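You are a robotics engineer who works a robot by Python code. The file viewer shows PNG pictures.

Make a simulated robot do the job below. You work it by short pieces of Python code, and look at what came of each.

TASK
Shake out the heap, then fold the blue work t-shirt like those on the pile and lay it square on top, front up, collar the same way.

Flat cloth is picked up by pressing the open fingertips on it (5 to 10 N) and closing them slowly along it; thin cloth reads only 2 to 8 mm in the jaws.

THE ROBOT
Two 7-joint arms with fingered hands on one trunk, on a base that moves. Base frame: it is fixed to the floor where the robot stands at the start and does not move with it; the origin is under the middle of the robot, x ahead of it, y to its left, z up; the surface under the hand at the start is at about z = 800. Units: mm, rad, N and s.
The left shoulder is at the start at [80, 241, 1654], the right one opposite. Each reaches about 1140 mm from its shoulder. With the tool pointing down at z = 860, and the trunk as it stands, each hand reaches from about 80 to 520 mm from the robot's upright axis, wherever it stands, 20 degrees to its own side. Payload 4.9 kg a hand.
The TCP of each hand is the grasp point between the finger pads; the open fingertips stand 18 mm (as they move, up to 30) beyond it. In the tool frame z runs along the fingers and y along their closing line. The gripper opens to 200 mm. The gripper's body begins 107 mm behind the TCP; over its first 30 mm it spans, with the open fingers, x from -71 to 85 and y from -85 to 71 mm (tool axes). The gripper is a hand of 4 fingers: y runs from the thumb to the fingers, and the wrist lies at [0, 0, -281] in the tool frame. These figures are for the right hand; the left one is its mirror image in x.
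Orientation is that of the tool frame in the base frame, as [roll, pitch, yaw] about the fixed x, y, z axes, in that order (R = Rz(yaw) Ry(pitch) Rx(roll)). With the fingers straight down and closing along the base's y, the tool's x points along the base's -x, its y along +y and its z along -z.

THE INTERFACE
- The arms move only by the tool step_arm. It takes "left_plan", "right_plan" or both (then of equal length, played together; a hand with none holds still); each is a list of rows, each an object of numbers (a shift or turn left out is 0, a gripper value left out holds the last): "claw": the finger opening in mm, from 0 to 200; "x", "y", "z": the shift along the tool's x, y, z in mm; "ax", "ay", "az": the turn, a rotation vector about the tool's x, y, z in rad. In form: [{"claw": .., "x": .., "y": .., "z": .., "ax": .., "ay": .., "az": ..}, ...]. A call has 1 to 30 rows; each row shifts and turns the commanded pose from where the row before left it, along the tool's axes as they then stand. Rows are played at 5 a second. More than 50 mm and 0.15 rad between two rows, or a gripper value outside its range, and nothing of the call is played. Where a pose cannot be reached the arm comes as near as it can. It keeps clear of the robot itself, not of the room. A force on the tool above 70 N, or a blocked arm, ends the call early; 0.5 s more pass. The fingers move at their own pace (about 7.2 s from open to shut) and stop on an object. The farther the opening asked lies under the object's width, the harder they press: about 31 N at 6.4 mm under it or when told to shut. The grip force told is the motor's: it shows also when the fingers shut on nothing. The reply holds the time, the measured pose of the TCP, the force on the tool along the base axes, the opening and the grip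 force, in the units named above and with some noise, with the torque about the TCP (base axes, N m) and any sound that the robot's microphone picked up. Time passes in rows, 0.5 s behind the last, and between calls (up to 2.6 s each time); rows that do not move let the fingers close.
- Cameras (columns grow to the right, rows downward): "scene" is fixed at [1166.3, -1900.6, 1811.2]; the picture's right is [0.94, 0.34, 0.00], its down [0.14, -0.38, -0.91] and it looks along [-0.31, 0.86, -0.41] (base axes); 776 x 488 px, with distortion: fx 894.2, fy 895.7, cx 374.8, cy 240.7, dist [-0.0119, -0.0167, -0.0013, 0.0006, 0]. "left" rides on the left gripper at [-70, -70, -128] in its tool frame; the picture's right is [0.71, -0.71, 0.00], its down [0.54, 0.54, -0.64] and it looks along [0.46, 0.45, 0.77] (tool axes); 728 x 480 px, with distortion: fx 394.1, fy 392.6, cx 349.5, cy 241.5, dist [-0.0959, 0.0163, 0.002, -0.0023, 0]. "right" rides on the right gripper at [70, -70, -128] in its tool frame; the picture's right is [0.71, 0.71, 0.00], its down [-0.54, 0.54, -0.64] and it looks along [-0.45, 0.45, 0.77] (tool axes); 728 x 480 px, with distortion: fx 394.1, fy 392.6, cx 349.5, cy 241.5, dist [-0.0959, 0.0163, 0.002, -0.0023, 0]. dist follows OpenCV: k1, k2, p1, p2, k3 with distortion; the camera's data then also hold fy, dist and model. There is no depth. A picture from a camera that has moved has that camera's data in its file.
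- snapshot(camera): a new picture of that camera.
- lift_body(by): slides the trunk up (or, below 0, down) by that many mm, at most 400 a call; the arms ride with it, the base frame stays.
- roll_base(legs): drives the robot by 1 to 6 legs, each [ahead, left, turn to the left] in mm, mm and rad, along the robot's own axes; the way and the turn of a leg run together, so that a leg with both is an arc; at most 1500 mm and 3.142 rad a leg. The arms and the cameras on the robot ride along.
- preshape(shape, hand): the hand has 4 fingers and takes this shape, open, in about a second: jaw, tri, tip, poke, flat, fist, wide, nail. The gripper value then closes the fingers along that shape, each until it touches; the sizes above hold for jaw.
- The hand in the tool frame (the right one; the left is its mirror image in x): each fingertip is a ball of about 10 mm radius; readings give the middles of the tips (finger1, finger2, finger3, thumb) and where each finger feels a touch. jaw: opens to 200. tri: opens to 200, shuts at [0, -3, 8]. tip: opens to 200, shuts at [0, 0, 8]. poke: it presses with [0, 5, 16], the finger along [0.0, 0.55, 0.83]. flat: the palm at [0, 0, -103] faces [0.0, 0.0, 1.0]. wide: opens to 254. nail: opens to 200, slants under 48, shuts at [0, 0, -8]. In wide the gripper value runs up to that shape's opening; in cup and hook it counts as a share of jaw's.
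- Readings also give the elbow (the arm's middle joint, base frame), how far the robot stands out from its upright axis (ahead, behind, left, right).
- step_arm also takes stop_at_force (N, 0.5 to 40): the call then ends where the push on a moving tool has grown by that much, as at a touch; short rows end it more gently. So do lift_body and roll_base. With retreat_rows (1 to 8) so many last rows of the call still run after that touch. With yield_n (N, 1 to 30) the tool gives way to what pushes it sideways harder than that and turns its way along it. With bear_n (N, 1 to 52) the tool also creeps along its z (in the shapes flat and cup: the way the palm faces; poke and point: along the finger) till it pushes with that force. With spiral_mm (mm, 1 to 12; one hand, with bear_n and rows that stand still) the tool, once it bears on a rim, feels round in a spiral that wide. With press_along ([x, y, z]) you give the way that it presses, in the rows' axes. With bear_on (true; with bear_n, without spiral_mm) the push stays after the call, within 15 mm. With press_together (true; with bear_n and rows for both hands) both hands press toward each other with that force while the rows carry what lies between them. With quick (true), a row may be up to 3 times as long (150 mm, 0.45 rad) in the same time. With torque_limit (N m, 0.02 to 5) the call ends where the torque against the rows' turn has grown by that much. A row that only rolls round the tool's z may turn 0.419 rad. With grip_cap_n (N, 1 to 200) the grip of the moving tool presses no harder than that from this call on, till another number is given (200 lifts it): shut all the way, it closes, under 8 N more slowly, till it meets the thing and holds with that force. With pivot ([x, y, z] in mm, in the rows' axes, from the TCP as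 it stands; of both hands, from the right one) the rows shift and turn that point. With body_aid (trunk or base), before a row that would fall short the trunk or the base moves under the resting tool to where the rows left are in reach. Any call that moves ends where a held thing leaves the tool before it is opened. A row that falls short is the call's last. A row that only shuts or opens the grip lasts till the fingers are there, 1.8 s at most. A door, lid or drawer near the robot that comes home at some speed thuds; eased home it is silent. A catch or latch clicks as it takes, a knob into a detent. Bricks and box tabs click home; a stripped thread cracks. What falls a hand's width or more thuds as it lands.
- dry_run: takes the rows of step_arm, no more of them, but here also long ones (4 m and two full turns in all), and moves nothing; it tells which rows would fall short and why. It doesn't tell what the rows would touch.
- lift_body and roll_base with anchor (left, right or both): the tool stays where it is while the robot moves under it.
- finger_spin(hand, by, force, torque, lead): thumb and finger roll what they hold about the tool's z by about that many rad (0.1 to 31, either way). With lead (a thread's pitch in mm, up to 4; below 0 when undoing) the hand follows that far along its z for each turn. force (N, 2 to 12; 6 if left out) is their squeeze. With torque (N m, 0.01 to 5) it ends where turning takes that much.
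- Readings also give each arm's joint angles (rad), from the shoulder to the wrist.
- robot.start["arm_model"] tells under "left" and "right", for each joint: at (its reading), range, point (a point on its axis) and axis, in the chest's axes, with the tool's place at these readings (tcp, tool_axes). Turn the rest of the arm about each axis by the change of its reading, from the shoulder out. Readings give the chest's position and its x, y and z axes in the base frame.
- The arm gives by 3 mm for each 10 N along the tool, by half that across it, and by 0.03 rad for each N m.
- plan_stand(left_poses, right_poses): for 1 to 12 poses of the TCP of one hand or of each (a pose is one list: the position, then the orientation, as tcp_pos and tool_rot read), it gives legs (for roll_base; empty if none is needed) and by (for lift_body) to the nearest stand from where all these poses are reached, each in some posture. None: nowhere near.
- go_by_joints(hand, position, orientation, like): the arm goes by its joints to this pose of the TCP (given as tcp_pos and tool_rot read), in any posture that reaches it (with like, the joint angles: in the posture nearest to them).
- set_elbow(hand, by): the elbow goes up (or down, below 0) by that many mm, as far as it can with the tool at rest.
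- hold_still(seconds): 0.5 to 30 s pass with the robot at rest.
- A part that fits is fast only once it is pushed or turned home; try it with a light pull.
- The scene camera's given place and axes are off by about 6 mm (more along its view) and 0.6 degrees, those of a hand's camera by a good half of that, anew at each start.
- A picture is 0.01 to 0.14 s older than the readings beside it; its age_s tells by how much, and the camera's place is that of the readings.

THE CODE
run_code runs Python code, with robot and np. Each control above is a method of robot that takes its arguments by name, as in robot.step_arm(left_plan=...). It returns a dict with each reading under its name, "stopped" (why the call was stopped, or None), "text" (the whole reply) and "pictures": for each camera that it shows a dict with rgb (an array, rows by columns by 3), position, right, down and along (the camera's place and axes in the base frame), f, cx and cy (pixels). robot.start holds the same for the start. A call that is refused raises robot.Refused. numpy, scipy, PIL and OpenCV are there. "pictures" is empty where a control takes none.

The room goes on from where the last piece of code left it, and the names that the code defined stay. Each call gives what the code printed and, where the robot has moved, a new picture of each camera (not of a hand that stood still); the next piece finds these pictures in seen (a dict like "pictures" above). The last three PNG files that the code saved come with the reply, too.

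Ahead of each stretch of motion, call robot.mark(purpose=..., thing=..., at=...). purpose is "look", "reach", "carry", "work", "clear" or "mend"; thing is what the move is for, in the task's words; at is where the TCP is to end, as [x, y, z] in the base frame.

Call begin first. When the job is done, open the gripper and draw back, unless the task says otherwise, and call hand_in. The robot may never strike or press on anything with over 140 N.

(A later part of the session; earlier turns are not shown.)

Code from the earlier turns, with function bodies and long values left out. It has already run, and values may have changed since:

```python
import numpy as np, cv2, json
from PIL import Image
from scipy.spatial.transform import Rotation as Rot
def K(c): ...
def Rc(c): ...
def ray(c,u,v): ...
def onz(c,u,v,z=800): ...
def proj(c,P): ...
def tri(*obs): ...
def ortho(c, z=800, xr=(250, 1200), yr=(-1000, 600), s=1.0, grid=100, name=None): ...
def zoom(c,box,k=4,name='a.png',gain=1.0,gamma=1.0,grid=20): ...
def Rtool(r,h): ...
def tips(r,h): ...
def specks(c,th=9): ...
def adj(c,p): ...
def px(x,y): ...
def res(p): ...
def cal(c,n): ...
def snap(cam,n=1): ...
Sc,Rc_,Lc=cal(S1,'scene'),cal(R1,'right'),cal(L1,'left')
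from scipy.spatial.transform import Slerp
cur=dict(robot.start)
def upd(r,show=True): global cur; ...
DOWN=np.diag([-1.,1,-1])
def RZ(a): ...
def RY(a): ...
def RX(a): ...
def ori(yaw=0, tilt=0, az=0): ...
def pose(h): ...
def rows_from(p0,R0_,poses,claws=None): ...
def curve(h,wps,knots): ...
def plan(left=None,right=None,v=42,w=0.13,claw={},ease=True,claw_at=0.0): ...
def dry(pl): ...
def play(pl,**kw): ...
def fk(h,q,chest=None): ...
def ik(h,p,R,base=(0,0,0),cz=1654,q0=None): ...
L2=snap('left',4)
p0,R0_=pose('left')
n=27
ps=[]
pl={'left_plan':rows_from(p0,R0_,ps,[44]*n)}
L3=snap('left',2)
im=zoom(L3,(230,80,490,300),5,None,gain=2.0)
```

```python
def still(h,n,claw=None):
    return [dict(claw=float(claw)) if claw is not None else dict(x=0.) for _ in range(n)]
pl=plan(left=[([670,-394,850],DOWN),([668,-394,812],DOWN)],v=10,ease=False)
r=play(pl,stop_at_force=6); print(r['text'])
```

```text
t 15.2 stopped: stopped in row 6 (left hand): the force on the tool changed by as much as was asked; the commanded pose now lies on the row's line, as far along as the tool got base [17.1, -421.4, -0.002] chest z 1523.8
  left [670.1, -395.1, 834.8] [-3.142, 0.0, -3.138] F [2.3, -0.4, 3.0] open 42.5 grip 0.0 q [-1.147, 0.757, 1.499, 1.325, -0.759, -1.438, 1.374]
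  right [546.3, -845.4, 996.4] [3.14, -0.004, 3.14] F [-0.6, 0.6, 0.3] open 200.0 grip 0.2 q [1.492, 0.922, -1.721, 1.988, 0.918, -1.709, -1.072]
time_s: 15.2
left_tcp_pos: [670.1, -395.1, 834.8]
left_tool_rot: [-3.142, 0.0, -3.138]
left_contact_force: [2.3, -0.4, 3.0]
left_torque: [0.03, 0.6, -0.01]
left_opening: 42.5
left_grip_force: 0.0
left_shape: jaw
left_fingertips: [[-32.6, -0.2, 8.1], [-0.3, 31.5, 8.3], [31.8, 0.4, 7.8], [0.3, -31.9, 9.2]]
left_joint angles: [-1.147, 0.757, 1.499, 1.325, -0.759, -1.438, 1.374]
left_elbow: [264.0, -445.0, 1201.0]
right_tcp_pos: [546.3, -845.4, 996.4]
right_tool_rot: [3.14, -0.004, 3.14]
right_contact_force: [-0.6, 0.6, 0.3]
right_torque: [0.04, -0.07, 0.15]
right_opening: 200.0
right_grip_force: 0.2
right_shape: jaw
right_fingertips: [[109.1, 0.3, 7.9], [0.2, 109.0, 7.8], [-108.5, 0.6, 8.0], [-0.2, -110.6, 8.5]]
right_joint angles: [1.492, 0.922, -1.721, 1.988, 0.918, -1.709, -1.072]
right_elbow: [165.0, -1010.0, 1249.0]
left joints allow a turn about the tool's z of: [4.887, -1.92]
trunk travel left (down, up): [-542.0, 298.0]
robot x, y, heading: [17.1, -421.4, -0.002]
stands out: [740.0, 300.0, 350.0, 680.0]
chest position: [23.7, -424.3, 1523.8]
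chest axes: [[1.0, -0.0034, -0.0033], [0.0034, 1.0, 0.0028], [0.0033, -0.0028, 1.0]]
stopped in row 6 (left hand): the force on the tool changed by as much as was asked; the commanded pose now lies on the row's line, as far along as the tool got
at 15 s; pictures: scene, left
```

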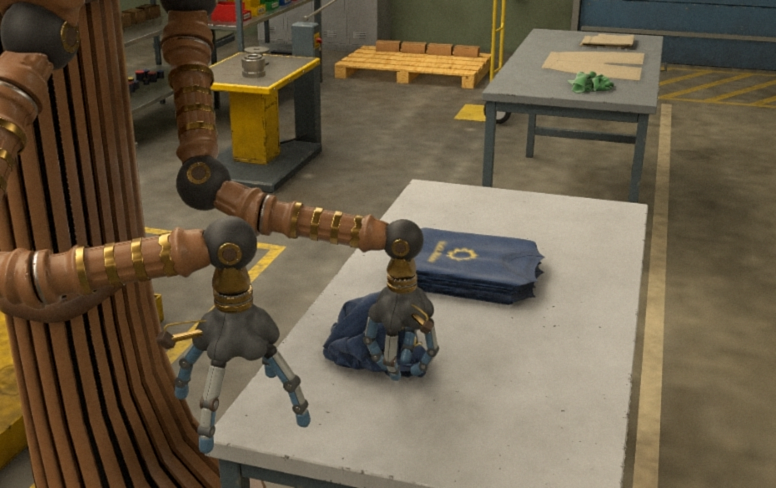

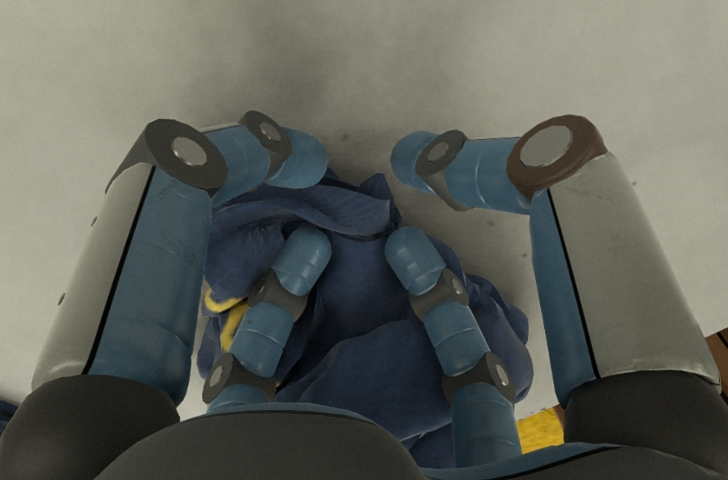

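```python
robot.mark(purpose="work",thing="blue work t-shirt (pinch the collar)",at=[670,-395,830])
r=upd(robot.step_arm(left_plan=[dict(claw=c) for c in(44,36,28,20,12,4,0,0)],bear_n=5)); print(r['text'])
```

```text
t 20.2 stopped: None base [17.1, -421.4, -0.002] chest z 1523.9
  left [669.7, -394.7, 827.6] [-3.138, 0.0, -3.138] F [0.1, -1.6, 3.1] open 0.0 grip 31.4 q [-1.14, 0.752, 1.501, 1.309, -0.752, -1.426, 1.377]
  right [546.0, -845.5, 996.6] [3.14, -0.004, 3.14] F [-0.5, 0.6, 0.1] open 200.0 grip 0.1 q [1.494, 0.922, -1.721, 1.988, 0.918, -1.709, -1.072]
time_s: 20.2
left_tcp_pos: [669.7, -394.7, 827.6]
left_tool_rot: [-3.138, 0.0, -3.138]
left_contact_force: [0.1, -1.6, 3.1]
left_mean force: [0.99, -0.72, 1.41]
left_torque: [0.08, 0.13, 0.11]
left_opening: 0.0
left_grip_force: 31.4
left_shape: jaw
left_fingertips: [[-8.9, -0.3, 13.7], [-0.2, 8.4, 12.7], [9.0, -1.5, 13.0], [0.0, -10.9, 11.9]]
left_joint angles: [-1.14, 0.752, 1.501, 1.309, -0.752, -1.426, 1.377]
left_elbow: [264.0, -442.0, 1199.0]
right_tcp_pos: [546.0, -845.5, 996.6]
right_tool_rot: [3.14, -0.004, 3.14]
right_contact_force: [-0.5, 0.6, 0.1]
right_mean force: [-0.57, 0.63, 0.16]
right_torque: [0.04, -0.06, 0.14]
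right_opening: 200.0
right_grip_force: 0.1
right_shape: jaw
right_fingertips: [[109.1, 0.3, 7.9], [0.2, 109.0, 7.8], [-108.5, 0.6, 8.0], [-0.2, -110.6, 8.5]]
right_joint angles: [1.494, 0.922, -1.721, 1.988, 0.918, -1.709, -1.072]
right_elbow: [165.0, -1010.0, 1249.0]
left joints allow a turn about the tool's z of: [4.887, -1.92]
trunk travel left (down, up): [-542.0, 298.0]
robot x, y, heading: [17.1, -421.4, -0.002]
stands out: [740.0, 300.0, 350.0, 680.0]
chest position: [23.3, -424.3, 1523.9]
chest axes: [[1.0, -0.0034, -0.0031], [0.0034, 1.0, 0.0027], [0.0031, -0.0027, 1.0]]
at 20 s; pictures: scene, left
```

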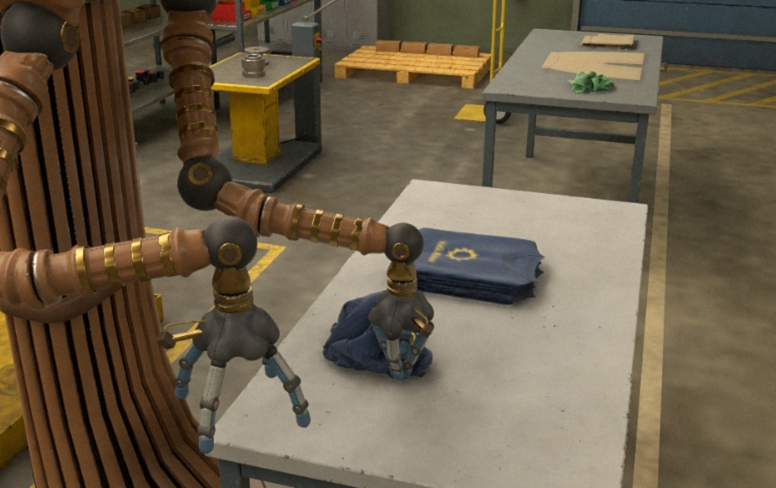

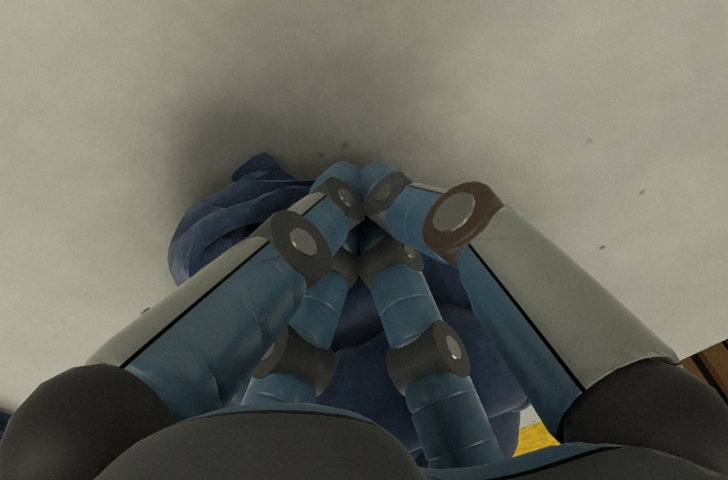

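```python
robot.mark(purpose="work",thing="blue work t-shirt (lift the heap to shake it out)",at=[660,-380,1000])
r=play(plan(left=[([660,-380,1000],DOWN)],v=25))
```

```text
t 23.9 stopped: None base [17.1, -421.4, -0.002] chest z 1524.1
  left [660.1, -379.8, 998.3] [3.138, 0.0, -3.138] F [1.9, -1.7, -1.2] open 0.0 grip 3.5 q [-1.208, 0.85, 1.421, 1.672, -0.855, -1.747, 1.237]
  right [546.2, -845.4, 996.6] [3.14, -0.004, 3.14] F [-0.6, 0.7, 0.3] open 200.0 grip 0.1 q [1.494, 0.922, -1.721, 1.99, 0.918, -1.709, -1.072]
at 24 s; pictures: scene, left
```

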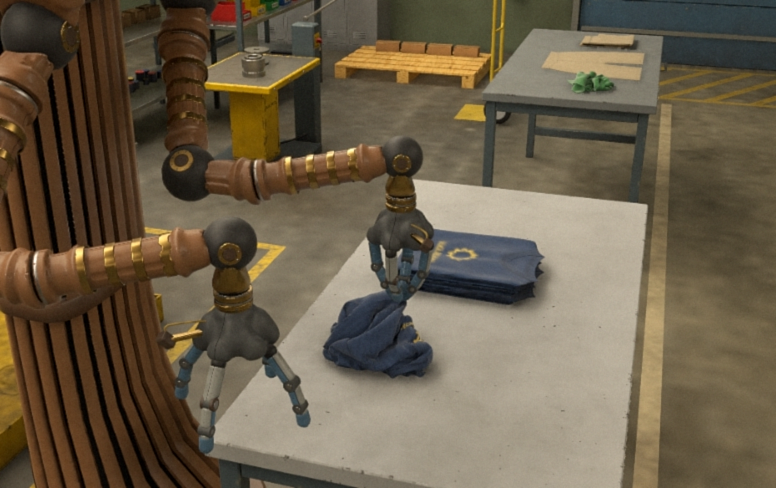

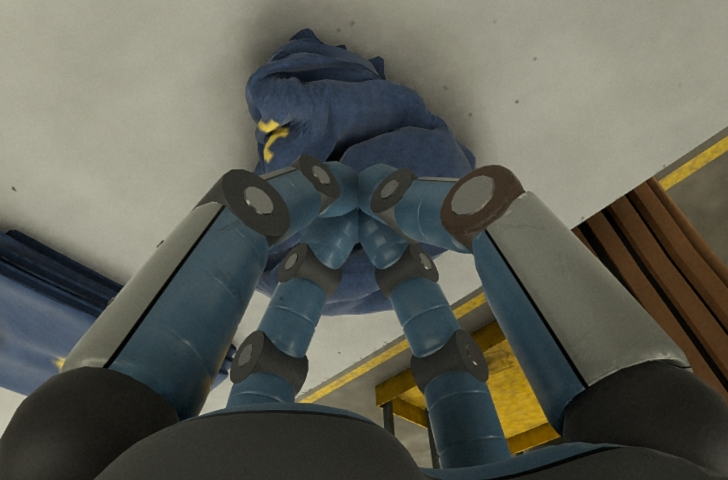

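```python
print(cur['left_fingertips'])
L4=snap('left',3);S4=snap('scene',3)
zoom(L4,(230,15,450,185),6,'a.png',gain=2.3,grid=10)
zoom(S4,(310,280,445,390),9,'b.png',gain=2.0)
for uv in((305,30),(381,57),(250,85),(300,85),(330,75)):
    print(uv,[onz(L4,*uv,z) for z in(805,830,850)])
```

```text
[[-10.7, 0.2, 10.7], [0.1, 10.5, 10.5], [11.1, 0.4, 9.8], [0.1, -10.7, 9.1]]
(305, 30) [array([ 709.1, -381.4,  805. ]), array([ 710.7, -386.7,  830. ]), array([ 712., -391.,  850.])]
(381, 57) [array([ 654.4, -408.5,  805. ]), array([ 660.2, -411.7,  830. ]), array([ 664.9, -414.3,  850. ])]
(250, 85) [array([ 713.1, -318.5,  805. ]), array([ 714.4, -328.7,  830. ]), array([ 715.4, -336.9,  850. ])]
(300, 85) [array([ 684.1, -347. ,  805. ]), array([ 687.6, -355. ,  830. ]), array([ 690.5, -361.4,  850. ])]
(330, 75) [array([ 672.5, -370. ,  805. ]), array([ 676.9, -376.3,  830. ]), array([ 680.5, -381.2,  850. ])]
at 24 s; pictures: a.png, b.png
```

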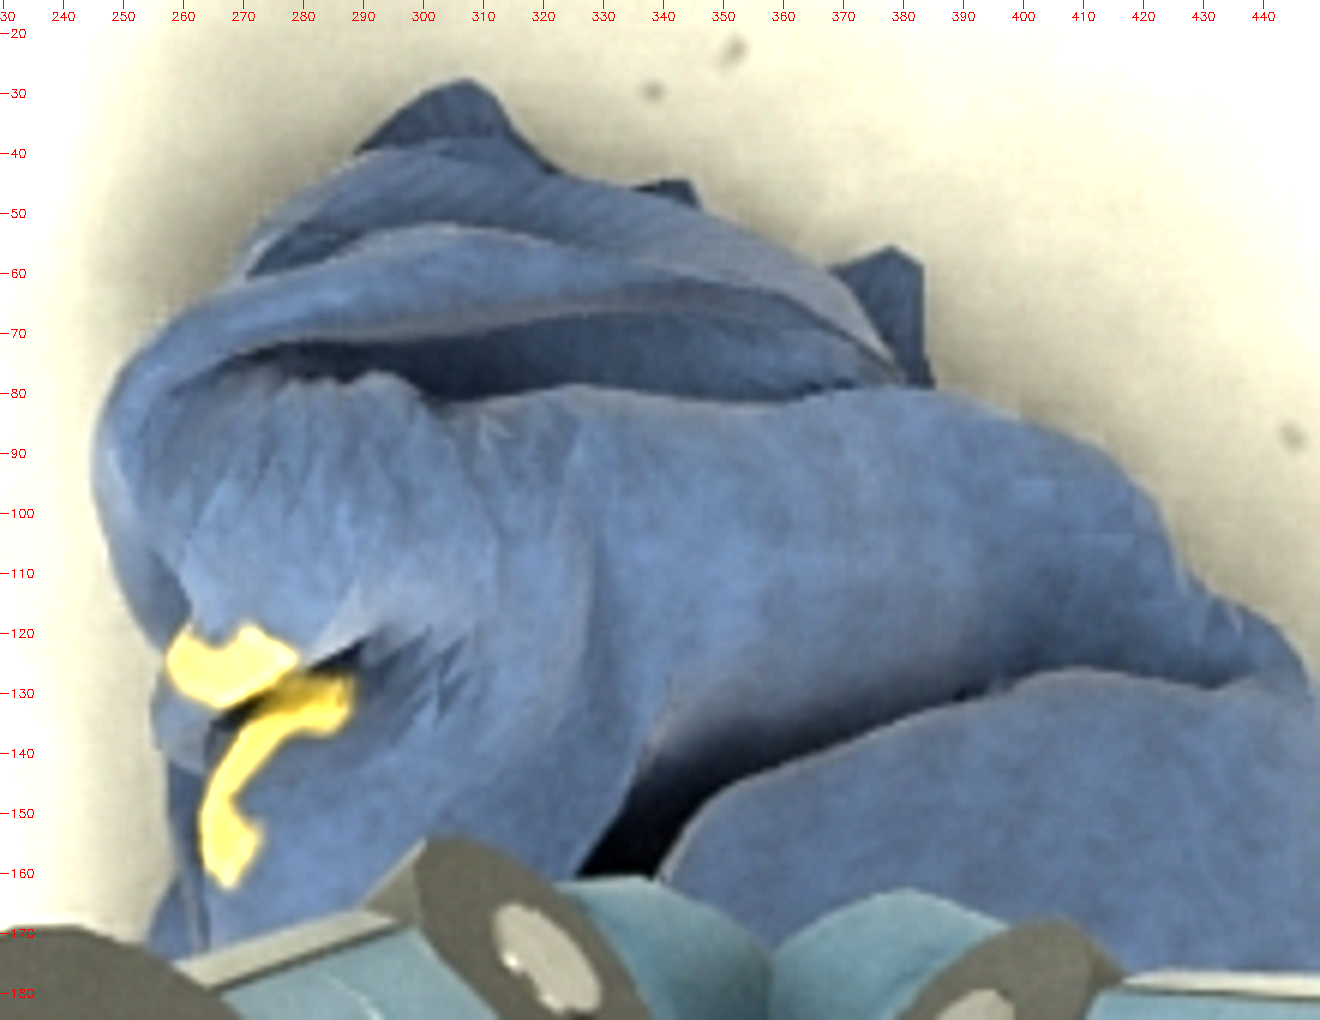

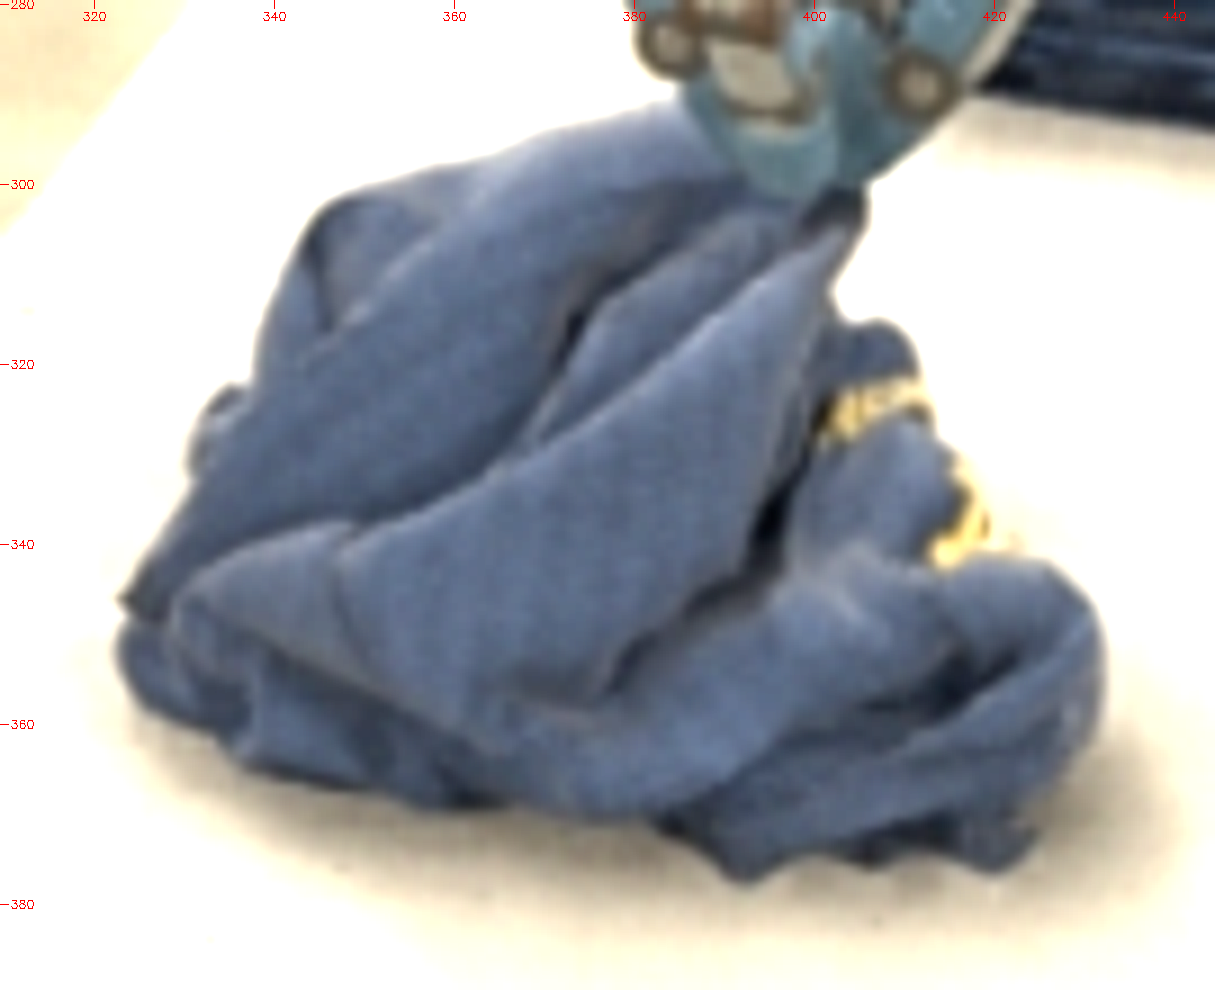

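```python
robot.mark(purpose="mend",thing="blue work t-shirt (grip the collar anew)",at=[686,-372,822])
r=upd(robot.preshape(shape='tip',hand='left')); print(cur['left_fingertips'],cur['left_opening'])
```

```text
t 24.8 stopped: None base [17.1, -421.4, -0.002] chest z 1524.1
  left [660.1, -379.9, 998.4] [3.138, 0.0, -3.138] F [1.9, -1.8, -1.1] open 194.8 grip 0.0 q [-1.208, 0.85, 1.421, 1.672, -0.855, -1.747, 1.237]
  right [546.2, -845.5, 996.6] [3.14, -0.004, 3.14] F [-0.5, 0.7, 0.3] open 200.0 grip 0.0 q [1.494, 0.922, -1.721, 1.99, 0.918, -1.709, -1.072]
[[-142.4, 0.5, -10.0], [0.1, 103.6, 10.8], [138.5, -0.2, -7.2], [-0.4, -106.4, 10.1]] 194.8
at 25 s; pictures: scene, left
```

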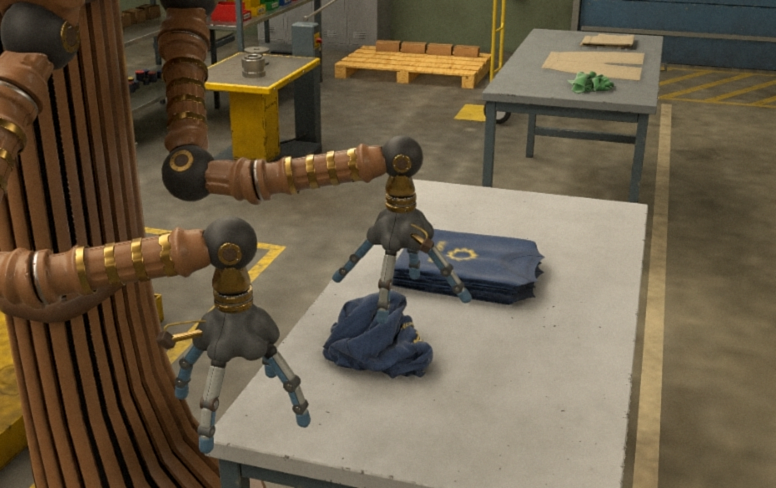

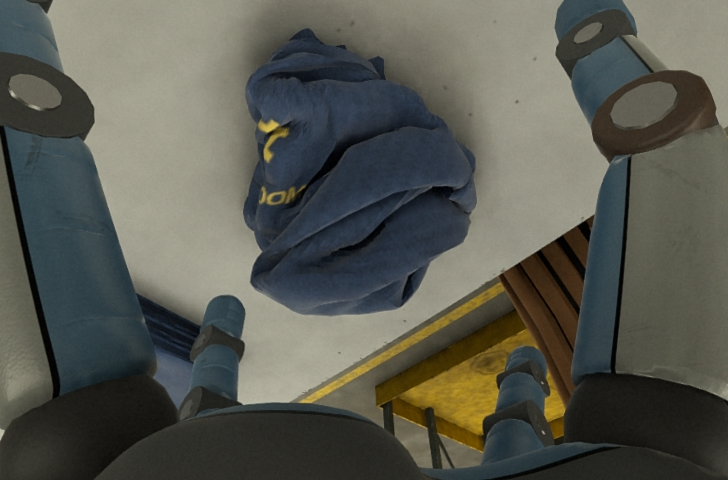

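```python
def approach(goals,claw,n=None,power=1.8):
    # goals {hand:(pos,R)}: over first, down late, while the fingers narrow
    out={}
    if n is None: n=int(min(30,max(8,max(abs(cur[h+'_opening']-claw[h]) for h in goals)/5.6+1)))
    for h,(p1,R1_) in goals.items():
        p0,R0_=pose(h); sl=Slerp([0,1],Rot.from_matrix([R0_,R1_])); ps=[]
        for i in range(1,n+1):
            t=i/n; s=np.clip(t*1.2,0,1); s=s*s*(3-2*s)
            ps.append(([p0[0]+(p1[0]-p0[0])*s,p0[1]+(p1[1]-p0[1])*s,p0[2]+(p1[2]-p0[2])*t**power],sl(s).as_matrix()))
        out[h+'_plan']=rows_from(p0,R0_,ps,[claw[h]]*n)
    return out
Rg=ori(31,8,121)
pl=approach({'left':([685,-374,862],Rg)},{'left':56}); dry(pl); r=play(pl)
print(cur['left_fingertips']); L5=snap('left',2)
def landing(c,h,box=(230,60,490,300),zs=((830,(255,255,0)),(810,(255,0,0))),name='a.png',idx=(1,3)):
    im=zoom(c,box,5,None,gain=2.0)
    for z,col in zs:
        for t in list(tips(cur,h)[list(idx)])+[pose(h)[0]]:
            p=proj(c,[t[0],t[1],z])[0]; cv2.circle(im,(int((p[0]+.5-box[0])*5),int((p[1]+.5-box[1])*5)),5,col,-1)
    Image.fromarray(im).save(name)
landing(L5,'left')
```

```text
25 rows: every row is in reach
left fingertips at the last pose, as now bent (base frame): [[808.0, -302.0, 871.0], [632.0, -284.0, 865.0], [566.0, -446.0, 869.0], [739.0, -464.0, 838.0]]
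t 30.3 stopped: None base [17.1, -421.4, -0.002] chest z 1523.9
  left [684.7, -373.6, 861.8] [3.004, 0.002, -2.606] F [3.6, -1.7, 0.0] open 55.2 grip 0.1 q [-1.065, 0.841, 1.477, 1.251, -0.976, -1.47, 1.923]
  right [546.2, -845.4, 996.6] [3.14, -0.004, 3.14] F [-0.6, 0.7, 0.3] open 200.0 grip 0.1 q [1.494, 0.922, -1.721, 1.99, 0.918, -1.709, -1.072]
[[-144.3, 0.1, -11.2], [0.6, 36.1, 8.2], [144.9, 0.2, -11.7], [0.3, -38.0, 7.8]]
at 30 s; pictures: scene, left, a.png
```

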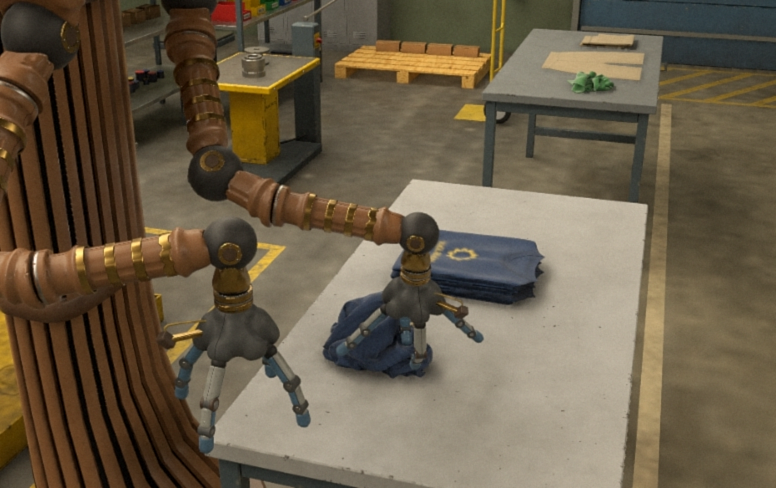

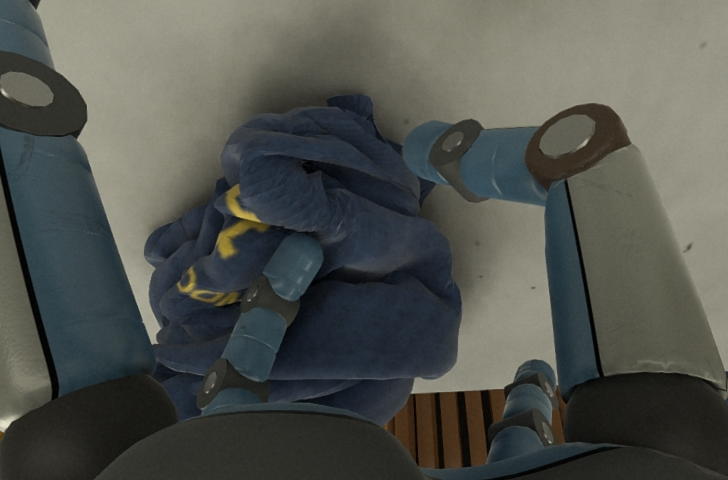

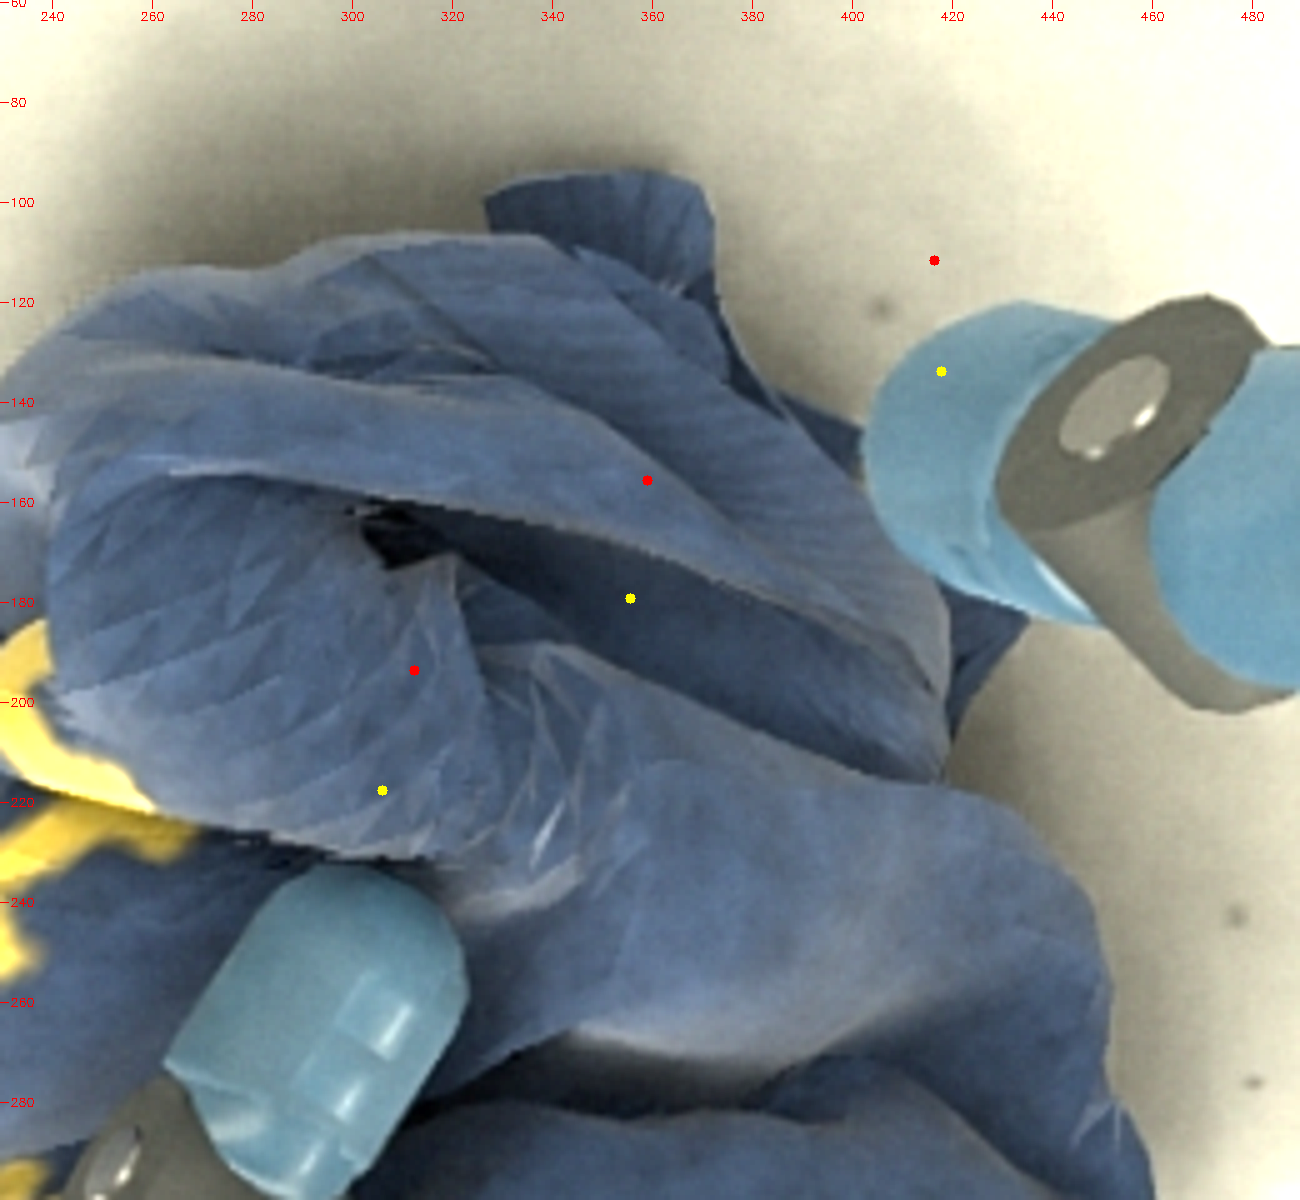

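```python
r=play(plan(left=[([685,-374,818],None)],v=10,ease=False),stop_at_force=10)
r=upd(robot.step_arm(left_plan=[dict(claw=c) for c in(56,56,56,48,40,32,24,16,8,0,0)],bear_n=9)); print(cur['left_fingertips'],r.get('left_mean force'))
print([k for k in r if 'touch' in k or 'feel' in k])
```

```text
t 32.8 stopped: stopped in row 5 (left hand): the force on the tool changed by as much as was asked; the commanded pose now lies on the row's line, as far along as the tool got base [17.1, -421.4, -0.002] chest z 1523.7
  left [685.8, -373.4, 826.6] [2.998, 0.002, -2.606] F [2.5, 0.0, 3.5] open 56.2 grip 0.0 q [-1.026, 0.826, 1.484, 1.152, -0.981, -1.4, 1.962]
  right [546.4, -845.3, 996.5] [3.14, -0.004, 3.14] F [-1.0, 1.2, -0.7] open 200.0 grip 0.0 q [1.494, 0.922, -1.721, 1.99, 0.918, -1.709, -1.072]
t 38.0 stopped: None base [17.1, -421.4, -0.002] chest z 1523.7
  left [685.2, -373.7, 820.5] [3.004, 0.002, -2.608] F [5.5, -0.8, 8.2] open 24.5 grip 31.5 q [-1.021, 0.82, 1.484, 1.14, -0.972, -1.388, 1.963]
  right [546.0, -845.4, 996.6] [3.14, -0.004, 3.14] F [-1.1, 0.9, -0.3] open 200.0 grip 0.1 q [1.492, 0.922, -1.721, 1.988, 0.918, -1.709, -1.072]
[[-115.6, -0.2, 6.2], [0.6, 12.0, 2.0], [120.6, -0.7, 4.4], [0.1, -13.4, 3.7]] [3.78, 0.0, 7.26]
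[]
at 38 s; pictures: scene, left
```

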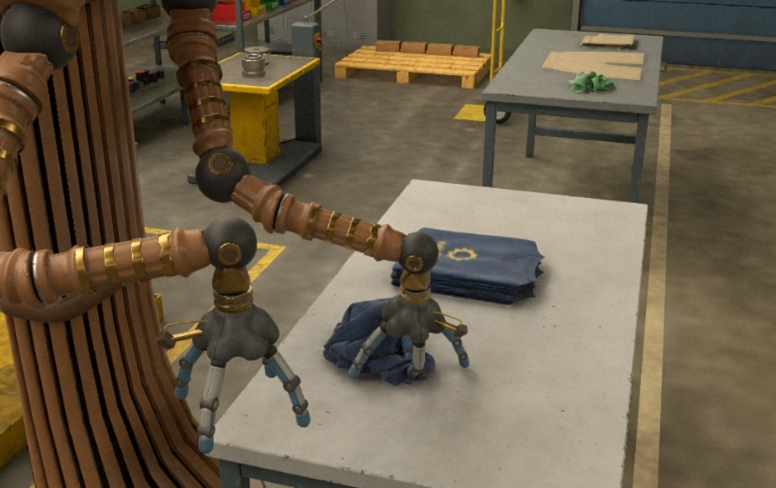

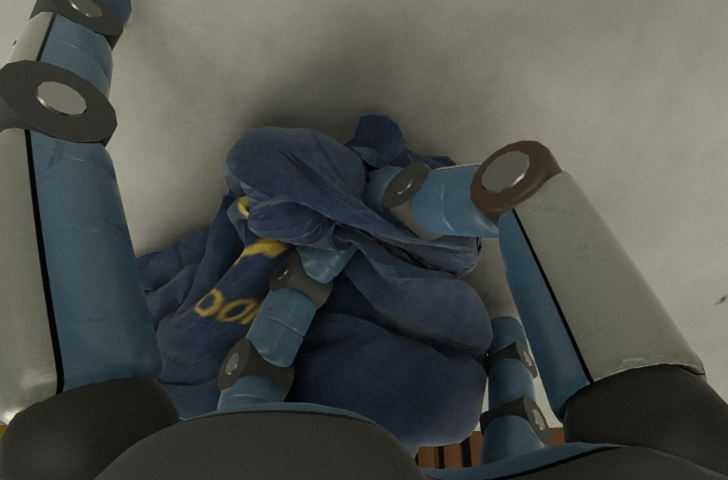

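```python
b=cur['robot x, y, heading']; cz=cur['chest position'][2]
q=cur['left_joint angles']
wl=[([680,-385,1000],ori(40,0,0)),([700,-390,1250],ori(55,30,-30)),([730,-400,1560],ori(60,70,-30))]
for p,R in wl:
    e,q,pts=ik('left',p,R,b,cz,q); print(round(e,1),np.round(q,2).tolist(),pts[3])
q=cur['right_joint angles']
wr=[([550,-840,1060],DOWN),([560,-800,1200],ori(0,15,45)),([580,-740,1330],ori(0,40,45))]
for p,R in wr:
    e,q,pts=ik('right',p,R,b,cz,q); print(round(e,1),np.round(q,2).tolist(),pts[3])
pl=plan(left=wl,right=wr,v=36); dry(pl)
```

```text
0.0 [-1.16, 0.97, 1.5, 1.58, -0.98, -1.64, 1.89] [ 282.8 -504.8 1275.7]
0.0 [-1.25, 1.2, 1.39, 2.09, -0.82, -1.72, 1.89] [ 267.9 -565.1 1368.7]
0.0 [-1.22, 1.5, 1.18, 2.28, -0.53, -1.71, 1.89] [ 282.7 -588.4 1508.9]
0.0 [1.44, 0.97, -1.62, 2.04, 1.01, -1.79, -1.02] [  183.7 -1022.1  1271.3]
0.0 [1.44, 1.0, -1.36, 2.22, 1.24, -1.8, -0.94] [  183.  -1036.3  1292.4]
0.0 [1.44, 0.94, -1.11, 2.34, 1.42, -1.61, -0.88] [  179.4 -1026.5  1276.1]
23 rows: every row is in reach
left fingertips at the last pose, as now bent (base frame): [[792.0, -301.0, 1554.0], [727.0, -398.0, 1545.0], [675.0, -504.0, 1555.0], [737.0, -403.0, 1567.0]]
right fingertips at the last pose, as now bent (base frame): [[486.0, -722.0, 1275.0], [570.0, -639.0, 1374.0], [679.0, -748.0, 1375.0], [595.0, -832.0, 1275.0]]
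at 38 s; pictures: scene
```

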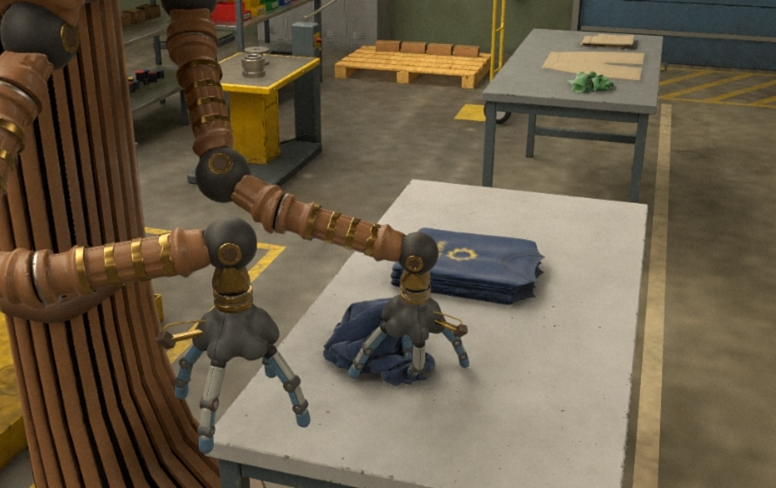

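```python
robot.mark(purpose="work",thing="blue work t-shirt (lift the heap to shake it out)",at=[700,-390,1250])
r=play(plan(left=wl[:2],v=32))
e,qo,pts=ik('left',*wl[2],b,cz,[0.6,0.9,-1.0,2.2,1.0,-1.2,0.5]); print(e,np.round(qo,2).tolist(),pts[3])
qa=np.array(cur['left_joint angles'])
for t in np.linspace(0,1,7):
    p,R,pts=fk('left',qa+(qo-qa)*t); print(p+[b[0]+4,b[1]-4,cz],np.round(R[:,2],2).tolist(),pts[3]+[b[0]+4,b[1]-4,cz])
```

```text
t 41.7 stopped: None base [17.1, -421.4, -0.002] chest z 1523.6
  left [699.6, -389.7, 1247.3] [-2.623, 0.047, -2.169] F [2.0, 0.0, -0.8] open 23.8 grip 30.5 q [-1.258, 1.203, 1.403, 2.119, -0.82, -1.724, 1.869]
  right [546.3, -845.4, 996.5] [3.14, -0.004, 3.14] F [-0.3, 1.0, -0.8] open 200.0 grip 0.1 q [1.492, 0.922, -1.721, 1.99, 0.918, -1.709, -1.072]
0.003390220333799387 [-0.4, 0.82, 0.21, 2.28, 0.2, -1.91, 2.97] [ 426.6 -312.8 1250.4]
[ 692.4 -385.1 1251.7] [0.44, -0.25, -0.86] [ 263.7 -567.4 1370.8]
[ 748.8 -344.8 1347. ] [0.64, -0.24, -0.73] [ 311.9 -534.1 1351.8]
[ 776.9 -320.3 1436.4] [0.78, -0.24, -0.58] [ 352.3 -495.  1332.5]
[ 783.1 -316.2 1509.1] [0.86, -0.26, -0.45] [ 384.2 -451.7 1312.8]
[ 774.1 -331.9 1556.6] [0.88, -0.31, -0.35] [ 407.3 -405.8 1292.5]
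[ 755.5 -361.9 1573.7] [0.87, -0.39, -0.32] [ 421.3 -358.7 1271.7]
[ 730.  -398.6 1560. ] [0.81, -0.47, -0.34] [ 426.4 -312.  1250.4]
at 42 s; pictures: scene, left
```

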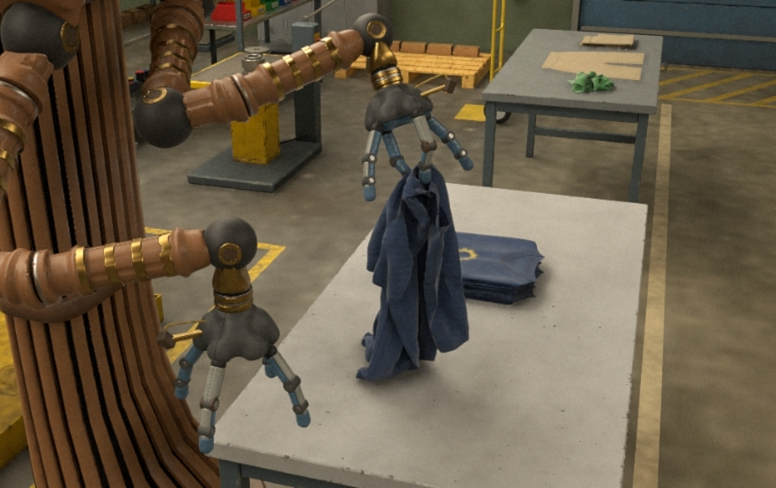

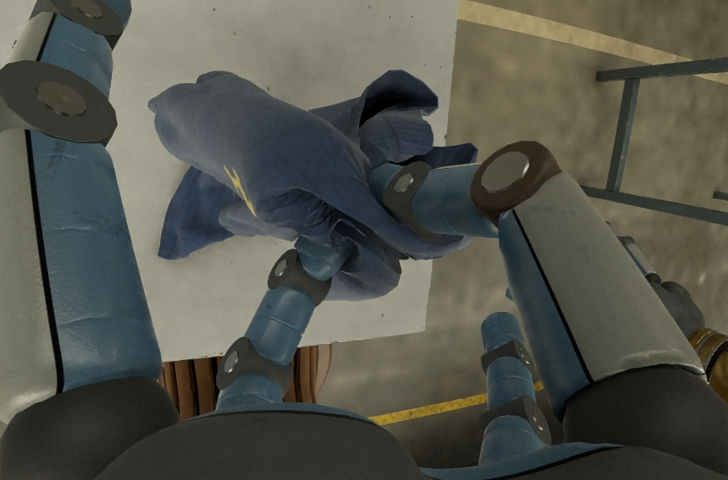

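```python
S6=snap('scene',4); L6=snap('left',2)
zoom(S6,(330,150,490,395),4.5,'a.png',gain=2.2)
zoom(L6,(130,50,500,320),3.6,'b.png',gain=2.0);
```

```text
at 44 s; pictures: a.png, b.png
```

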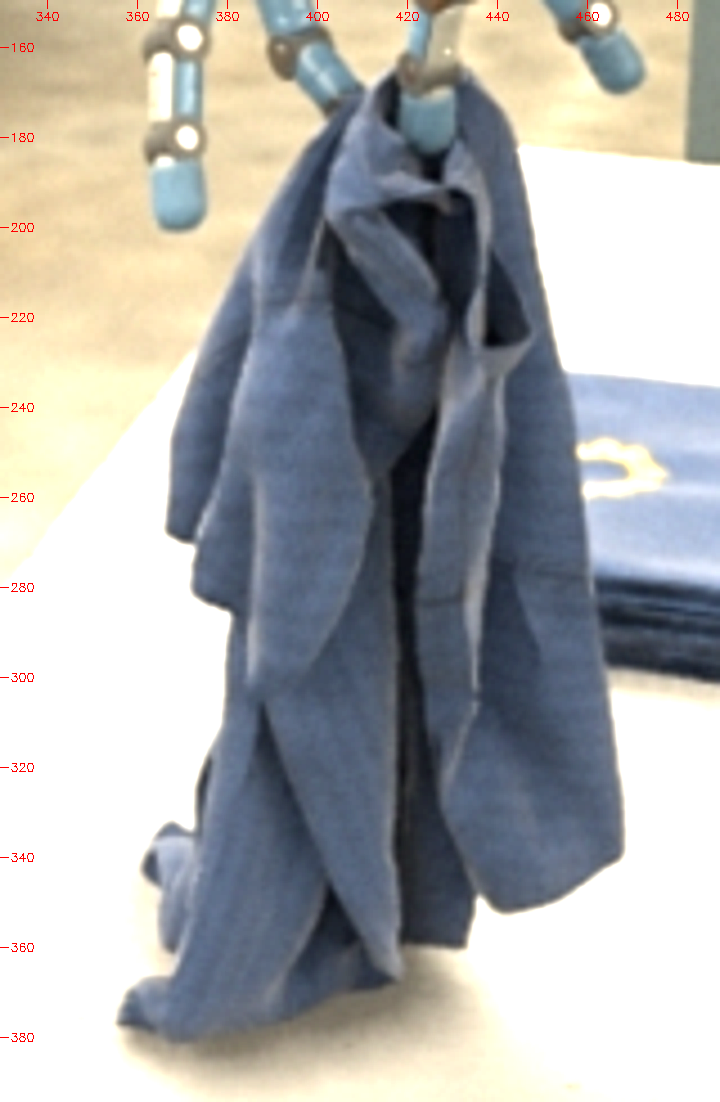

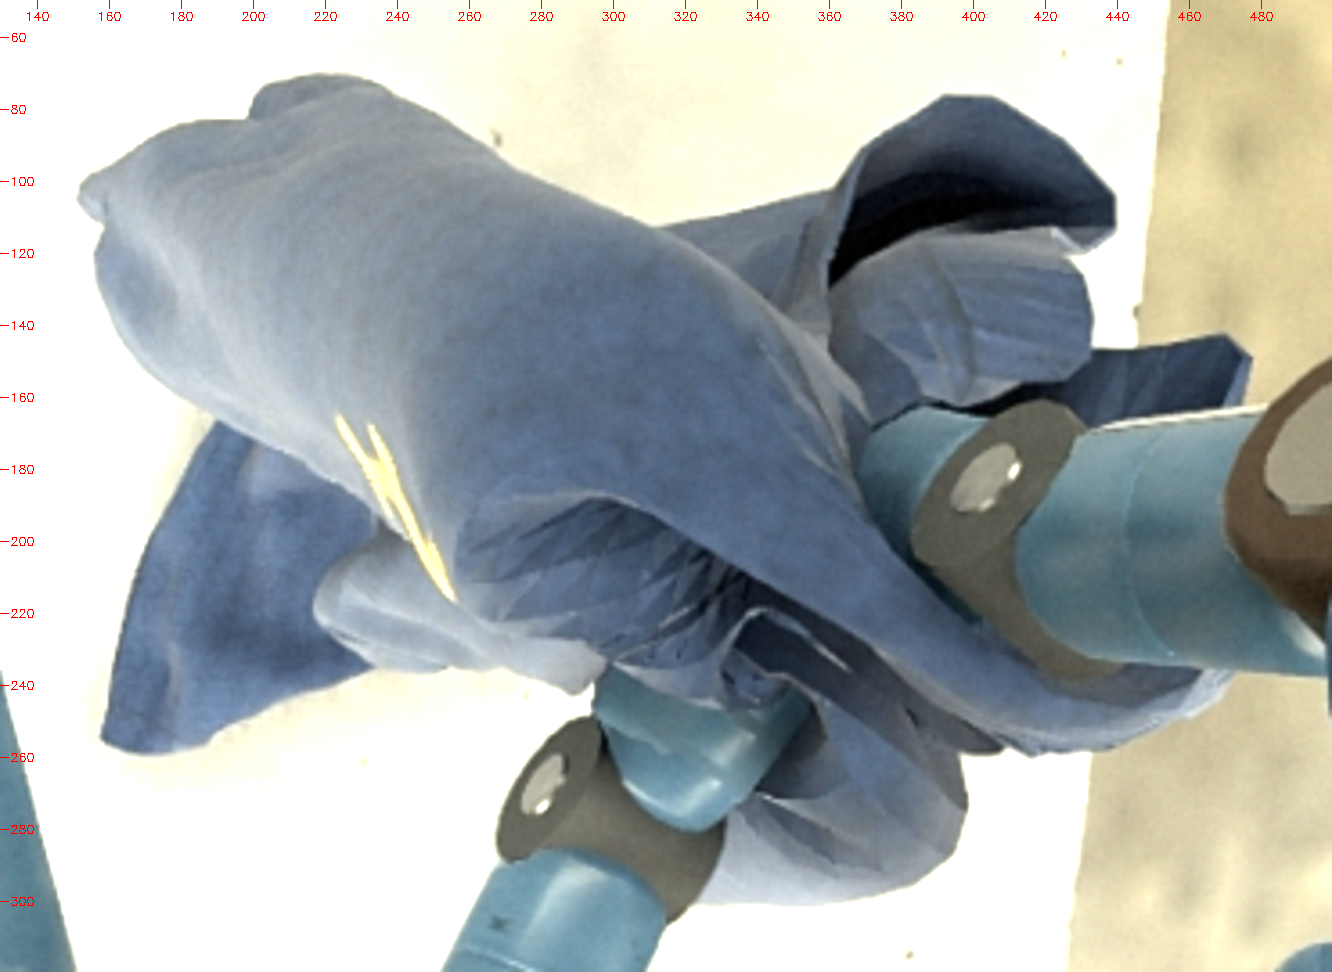

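```python
b=cur['robot x, y, heading']; cz=cur['chest position'][2]
Rv=ori(-105,88,75)
wr=[([560,-790,1100],ori(-50,35,70)),([600,-650,1170],Rv)]
q=cur['right_joint angles']
for p,R in wr:
    e,q,pts=ik('right',p,R,b,cz,q); print(round(e,1),np.round(q,2).tolist(),pts[3])
print(np.round(Rv,2).tolist())
pl=plan(right=wr,claw={'right':70},w=0.11); d=dry(pl)
if 'every row is in reach' in d['text']:
    robot.mark(purpose="reach",thing="blue work t-shirt (first shoulder)",at=[640,-430,1160])
    upd(robot.preshape(shape='tip',hand='right'),False)
    r=play(pl)
```

```text
0.0 [1.64, 0.7, -1.42, 2.01, 1.31, -1.68, -0.44] [ 116.1 -956.7 1186.2]
0.0 [1.62, 0.37, -1.36, 1.76, 1.89, -1.5, 0.26] [ 127.9 -833.4 1110.7]
[[0.01, 0.97, 0.26], [0.03, -0.26, 0.97], [1.0, 0.0, -0.03]]
24 rows: every row is in reach
right fingertips at the last pose, as now bent (base frame): [[601.0, -638.0, 1279.0], [706.0, -670.0, 1171.0], [600.0, -645.0, 1062.0], [494.0, -613.0, 1170.0]]
t 51.3 stopped: None base [17.1, -421.4, -0.002] chest z 1523.6
  left [699.4, -389.6, 1246.6] [-2.623, 0.047, -2.169] F [1.8, 0.8, -1.1] open 23.8 grip 30.8 q [-1.26, 1.203, 1.403, 2.117, -0.82, -1.723, 1.871]
  right [598.2, -648.6, 1170.3] [-3.136, -1.534, 1.3] F [-1.1, 1.9, 1.5] open 70.5 grip 0.1 q [1.607, 0.286, -1.272, 1.801, 1.82, -1.58, 0.3]
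at 51 s; pictures: scene, right
```

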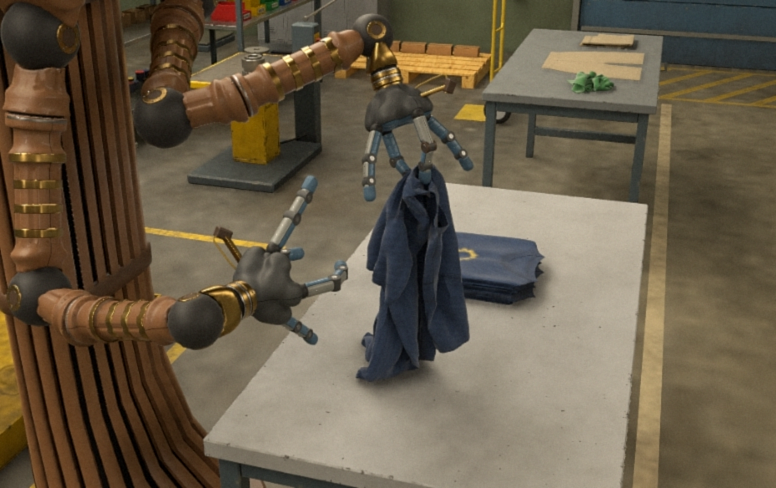

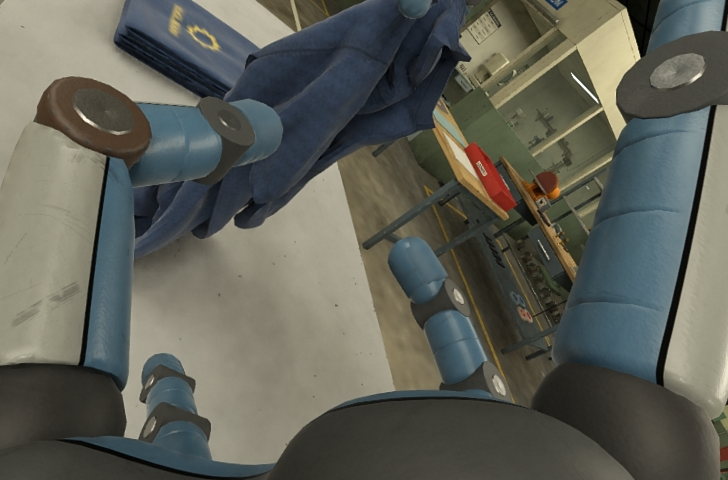

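```python
def upright(c,target,f=1100,size=(900,1100),gain=2.0,name=None,grid=50):
    o=np.array(c['position'],float); a=np.array(target,float)-o; a/=np.linalg.norm(a)
    rt=np.cross(a,[0,0,1.]); rt/=np.linalg.norm(rt); dn=np.cross(a,rt)
    v=dict(position=o,right=rt,down=dn,along=a,f=f,fy=f,cx=size[0]/2,cy=size[1]/2,dist=np.zeros(5))
    U,V=np.meshgrid(np.arange(size[0]),np.arange(size[1]))
    D=a+((U.ravel()-v['cx'])/f)[:,None]*rt+((V.ravel()-v['cy'])/f)[:,None]*dn
    uv=proj(c,o+D*300).reshape(U.shape+(2,)).astype(np.float32)
    im=cv2.remap(np.ascontiguousarray(c['rgb']),uv[...,0],uv[...,1],cv2.INTER_CUBIC)
    im=np.clip(im.astype(float)*gain,0,255).astype(np.uint8)
    for u in range(0,size[0],grid): cv2.line(im,(u,0),(u,8),(255,0,0),1); cv2.putText(im,str(u),(u-12,20),0,0.4,(255,0,0),1)
    for u in range(0,size[1],grid): cv2.line(im,(0,u),(8,u),(255,0,0),1); cv2.putText(im,str(u),(10,u+4),0,0.4,(255,0,0),1)
    v['rgb']=im
    if name: Image.fromarray(im).save(name)
    return v
R7=snap('right',4); S7=snap('scene',4)
VR=upright(R7,[680,-420,1120],f=1100,name='a.png',gain=2.2)
VS=upright(S7,[680,-420,1120],f=4600,name='b.png',gain=2.2)
```

```text
at 51 s; pictures: a.png, b.png
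```

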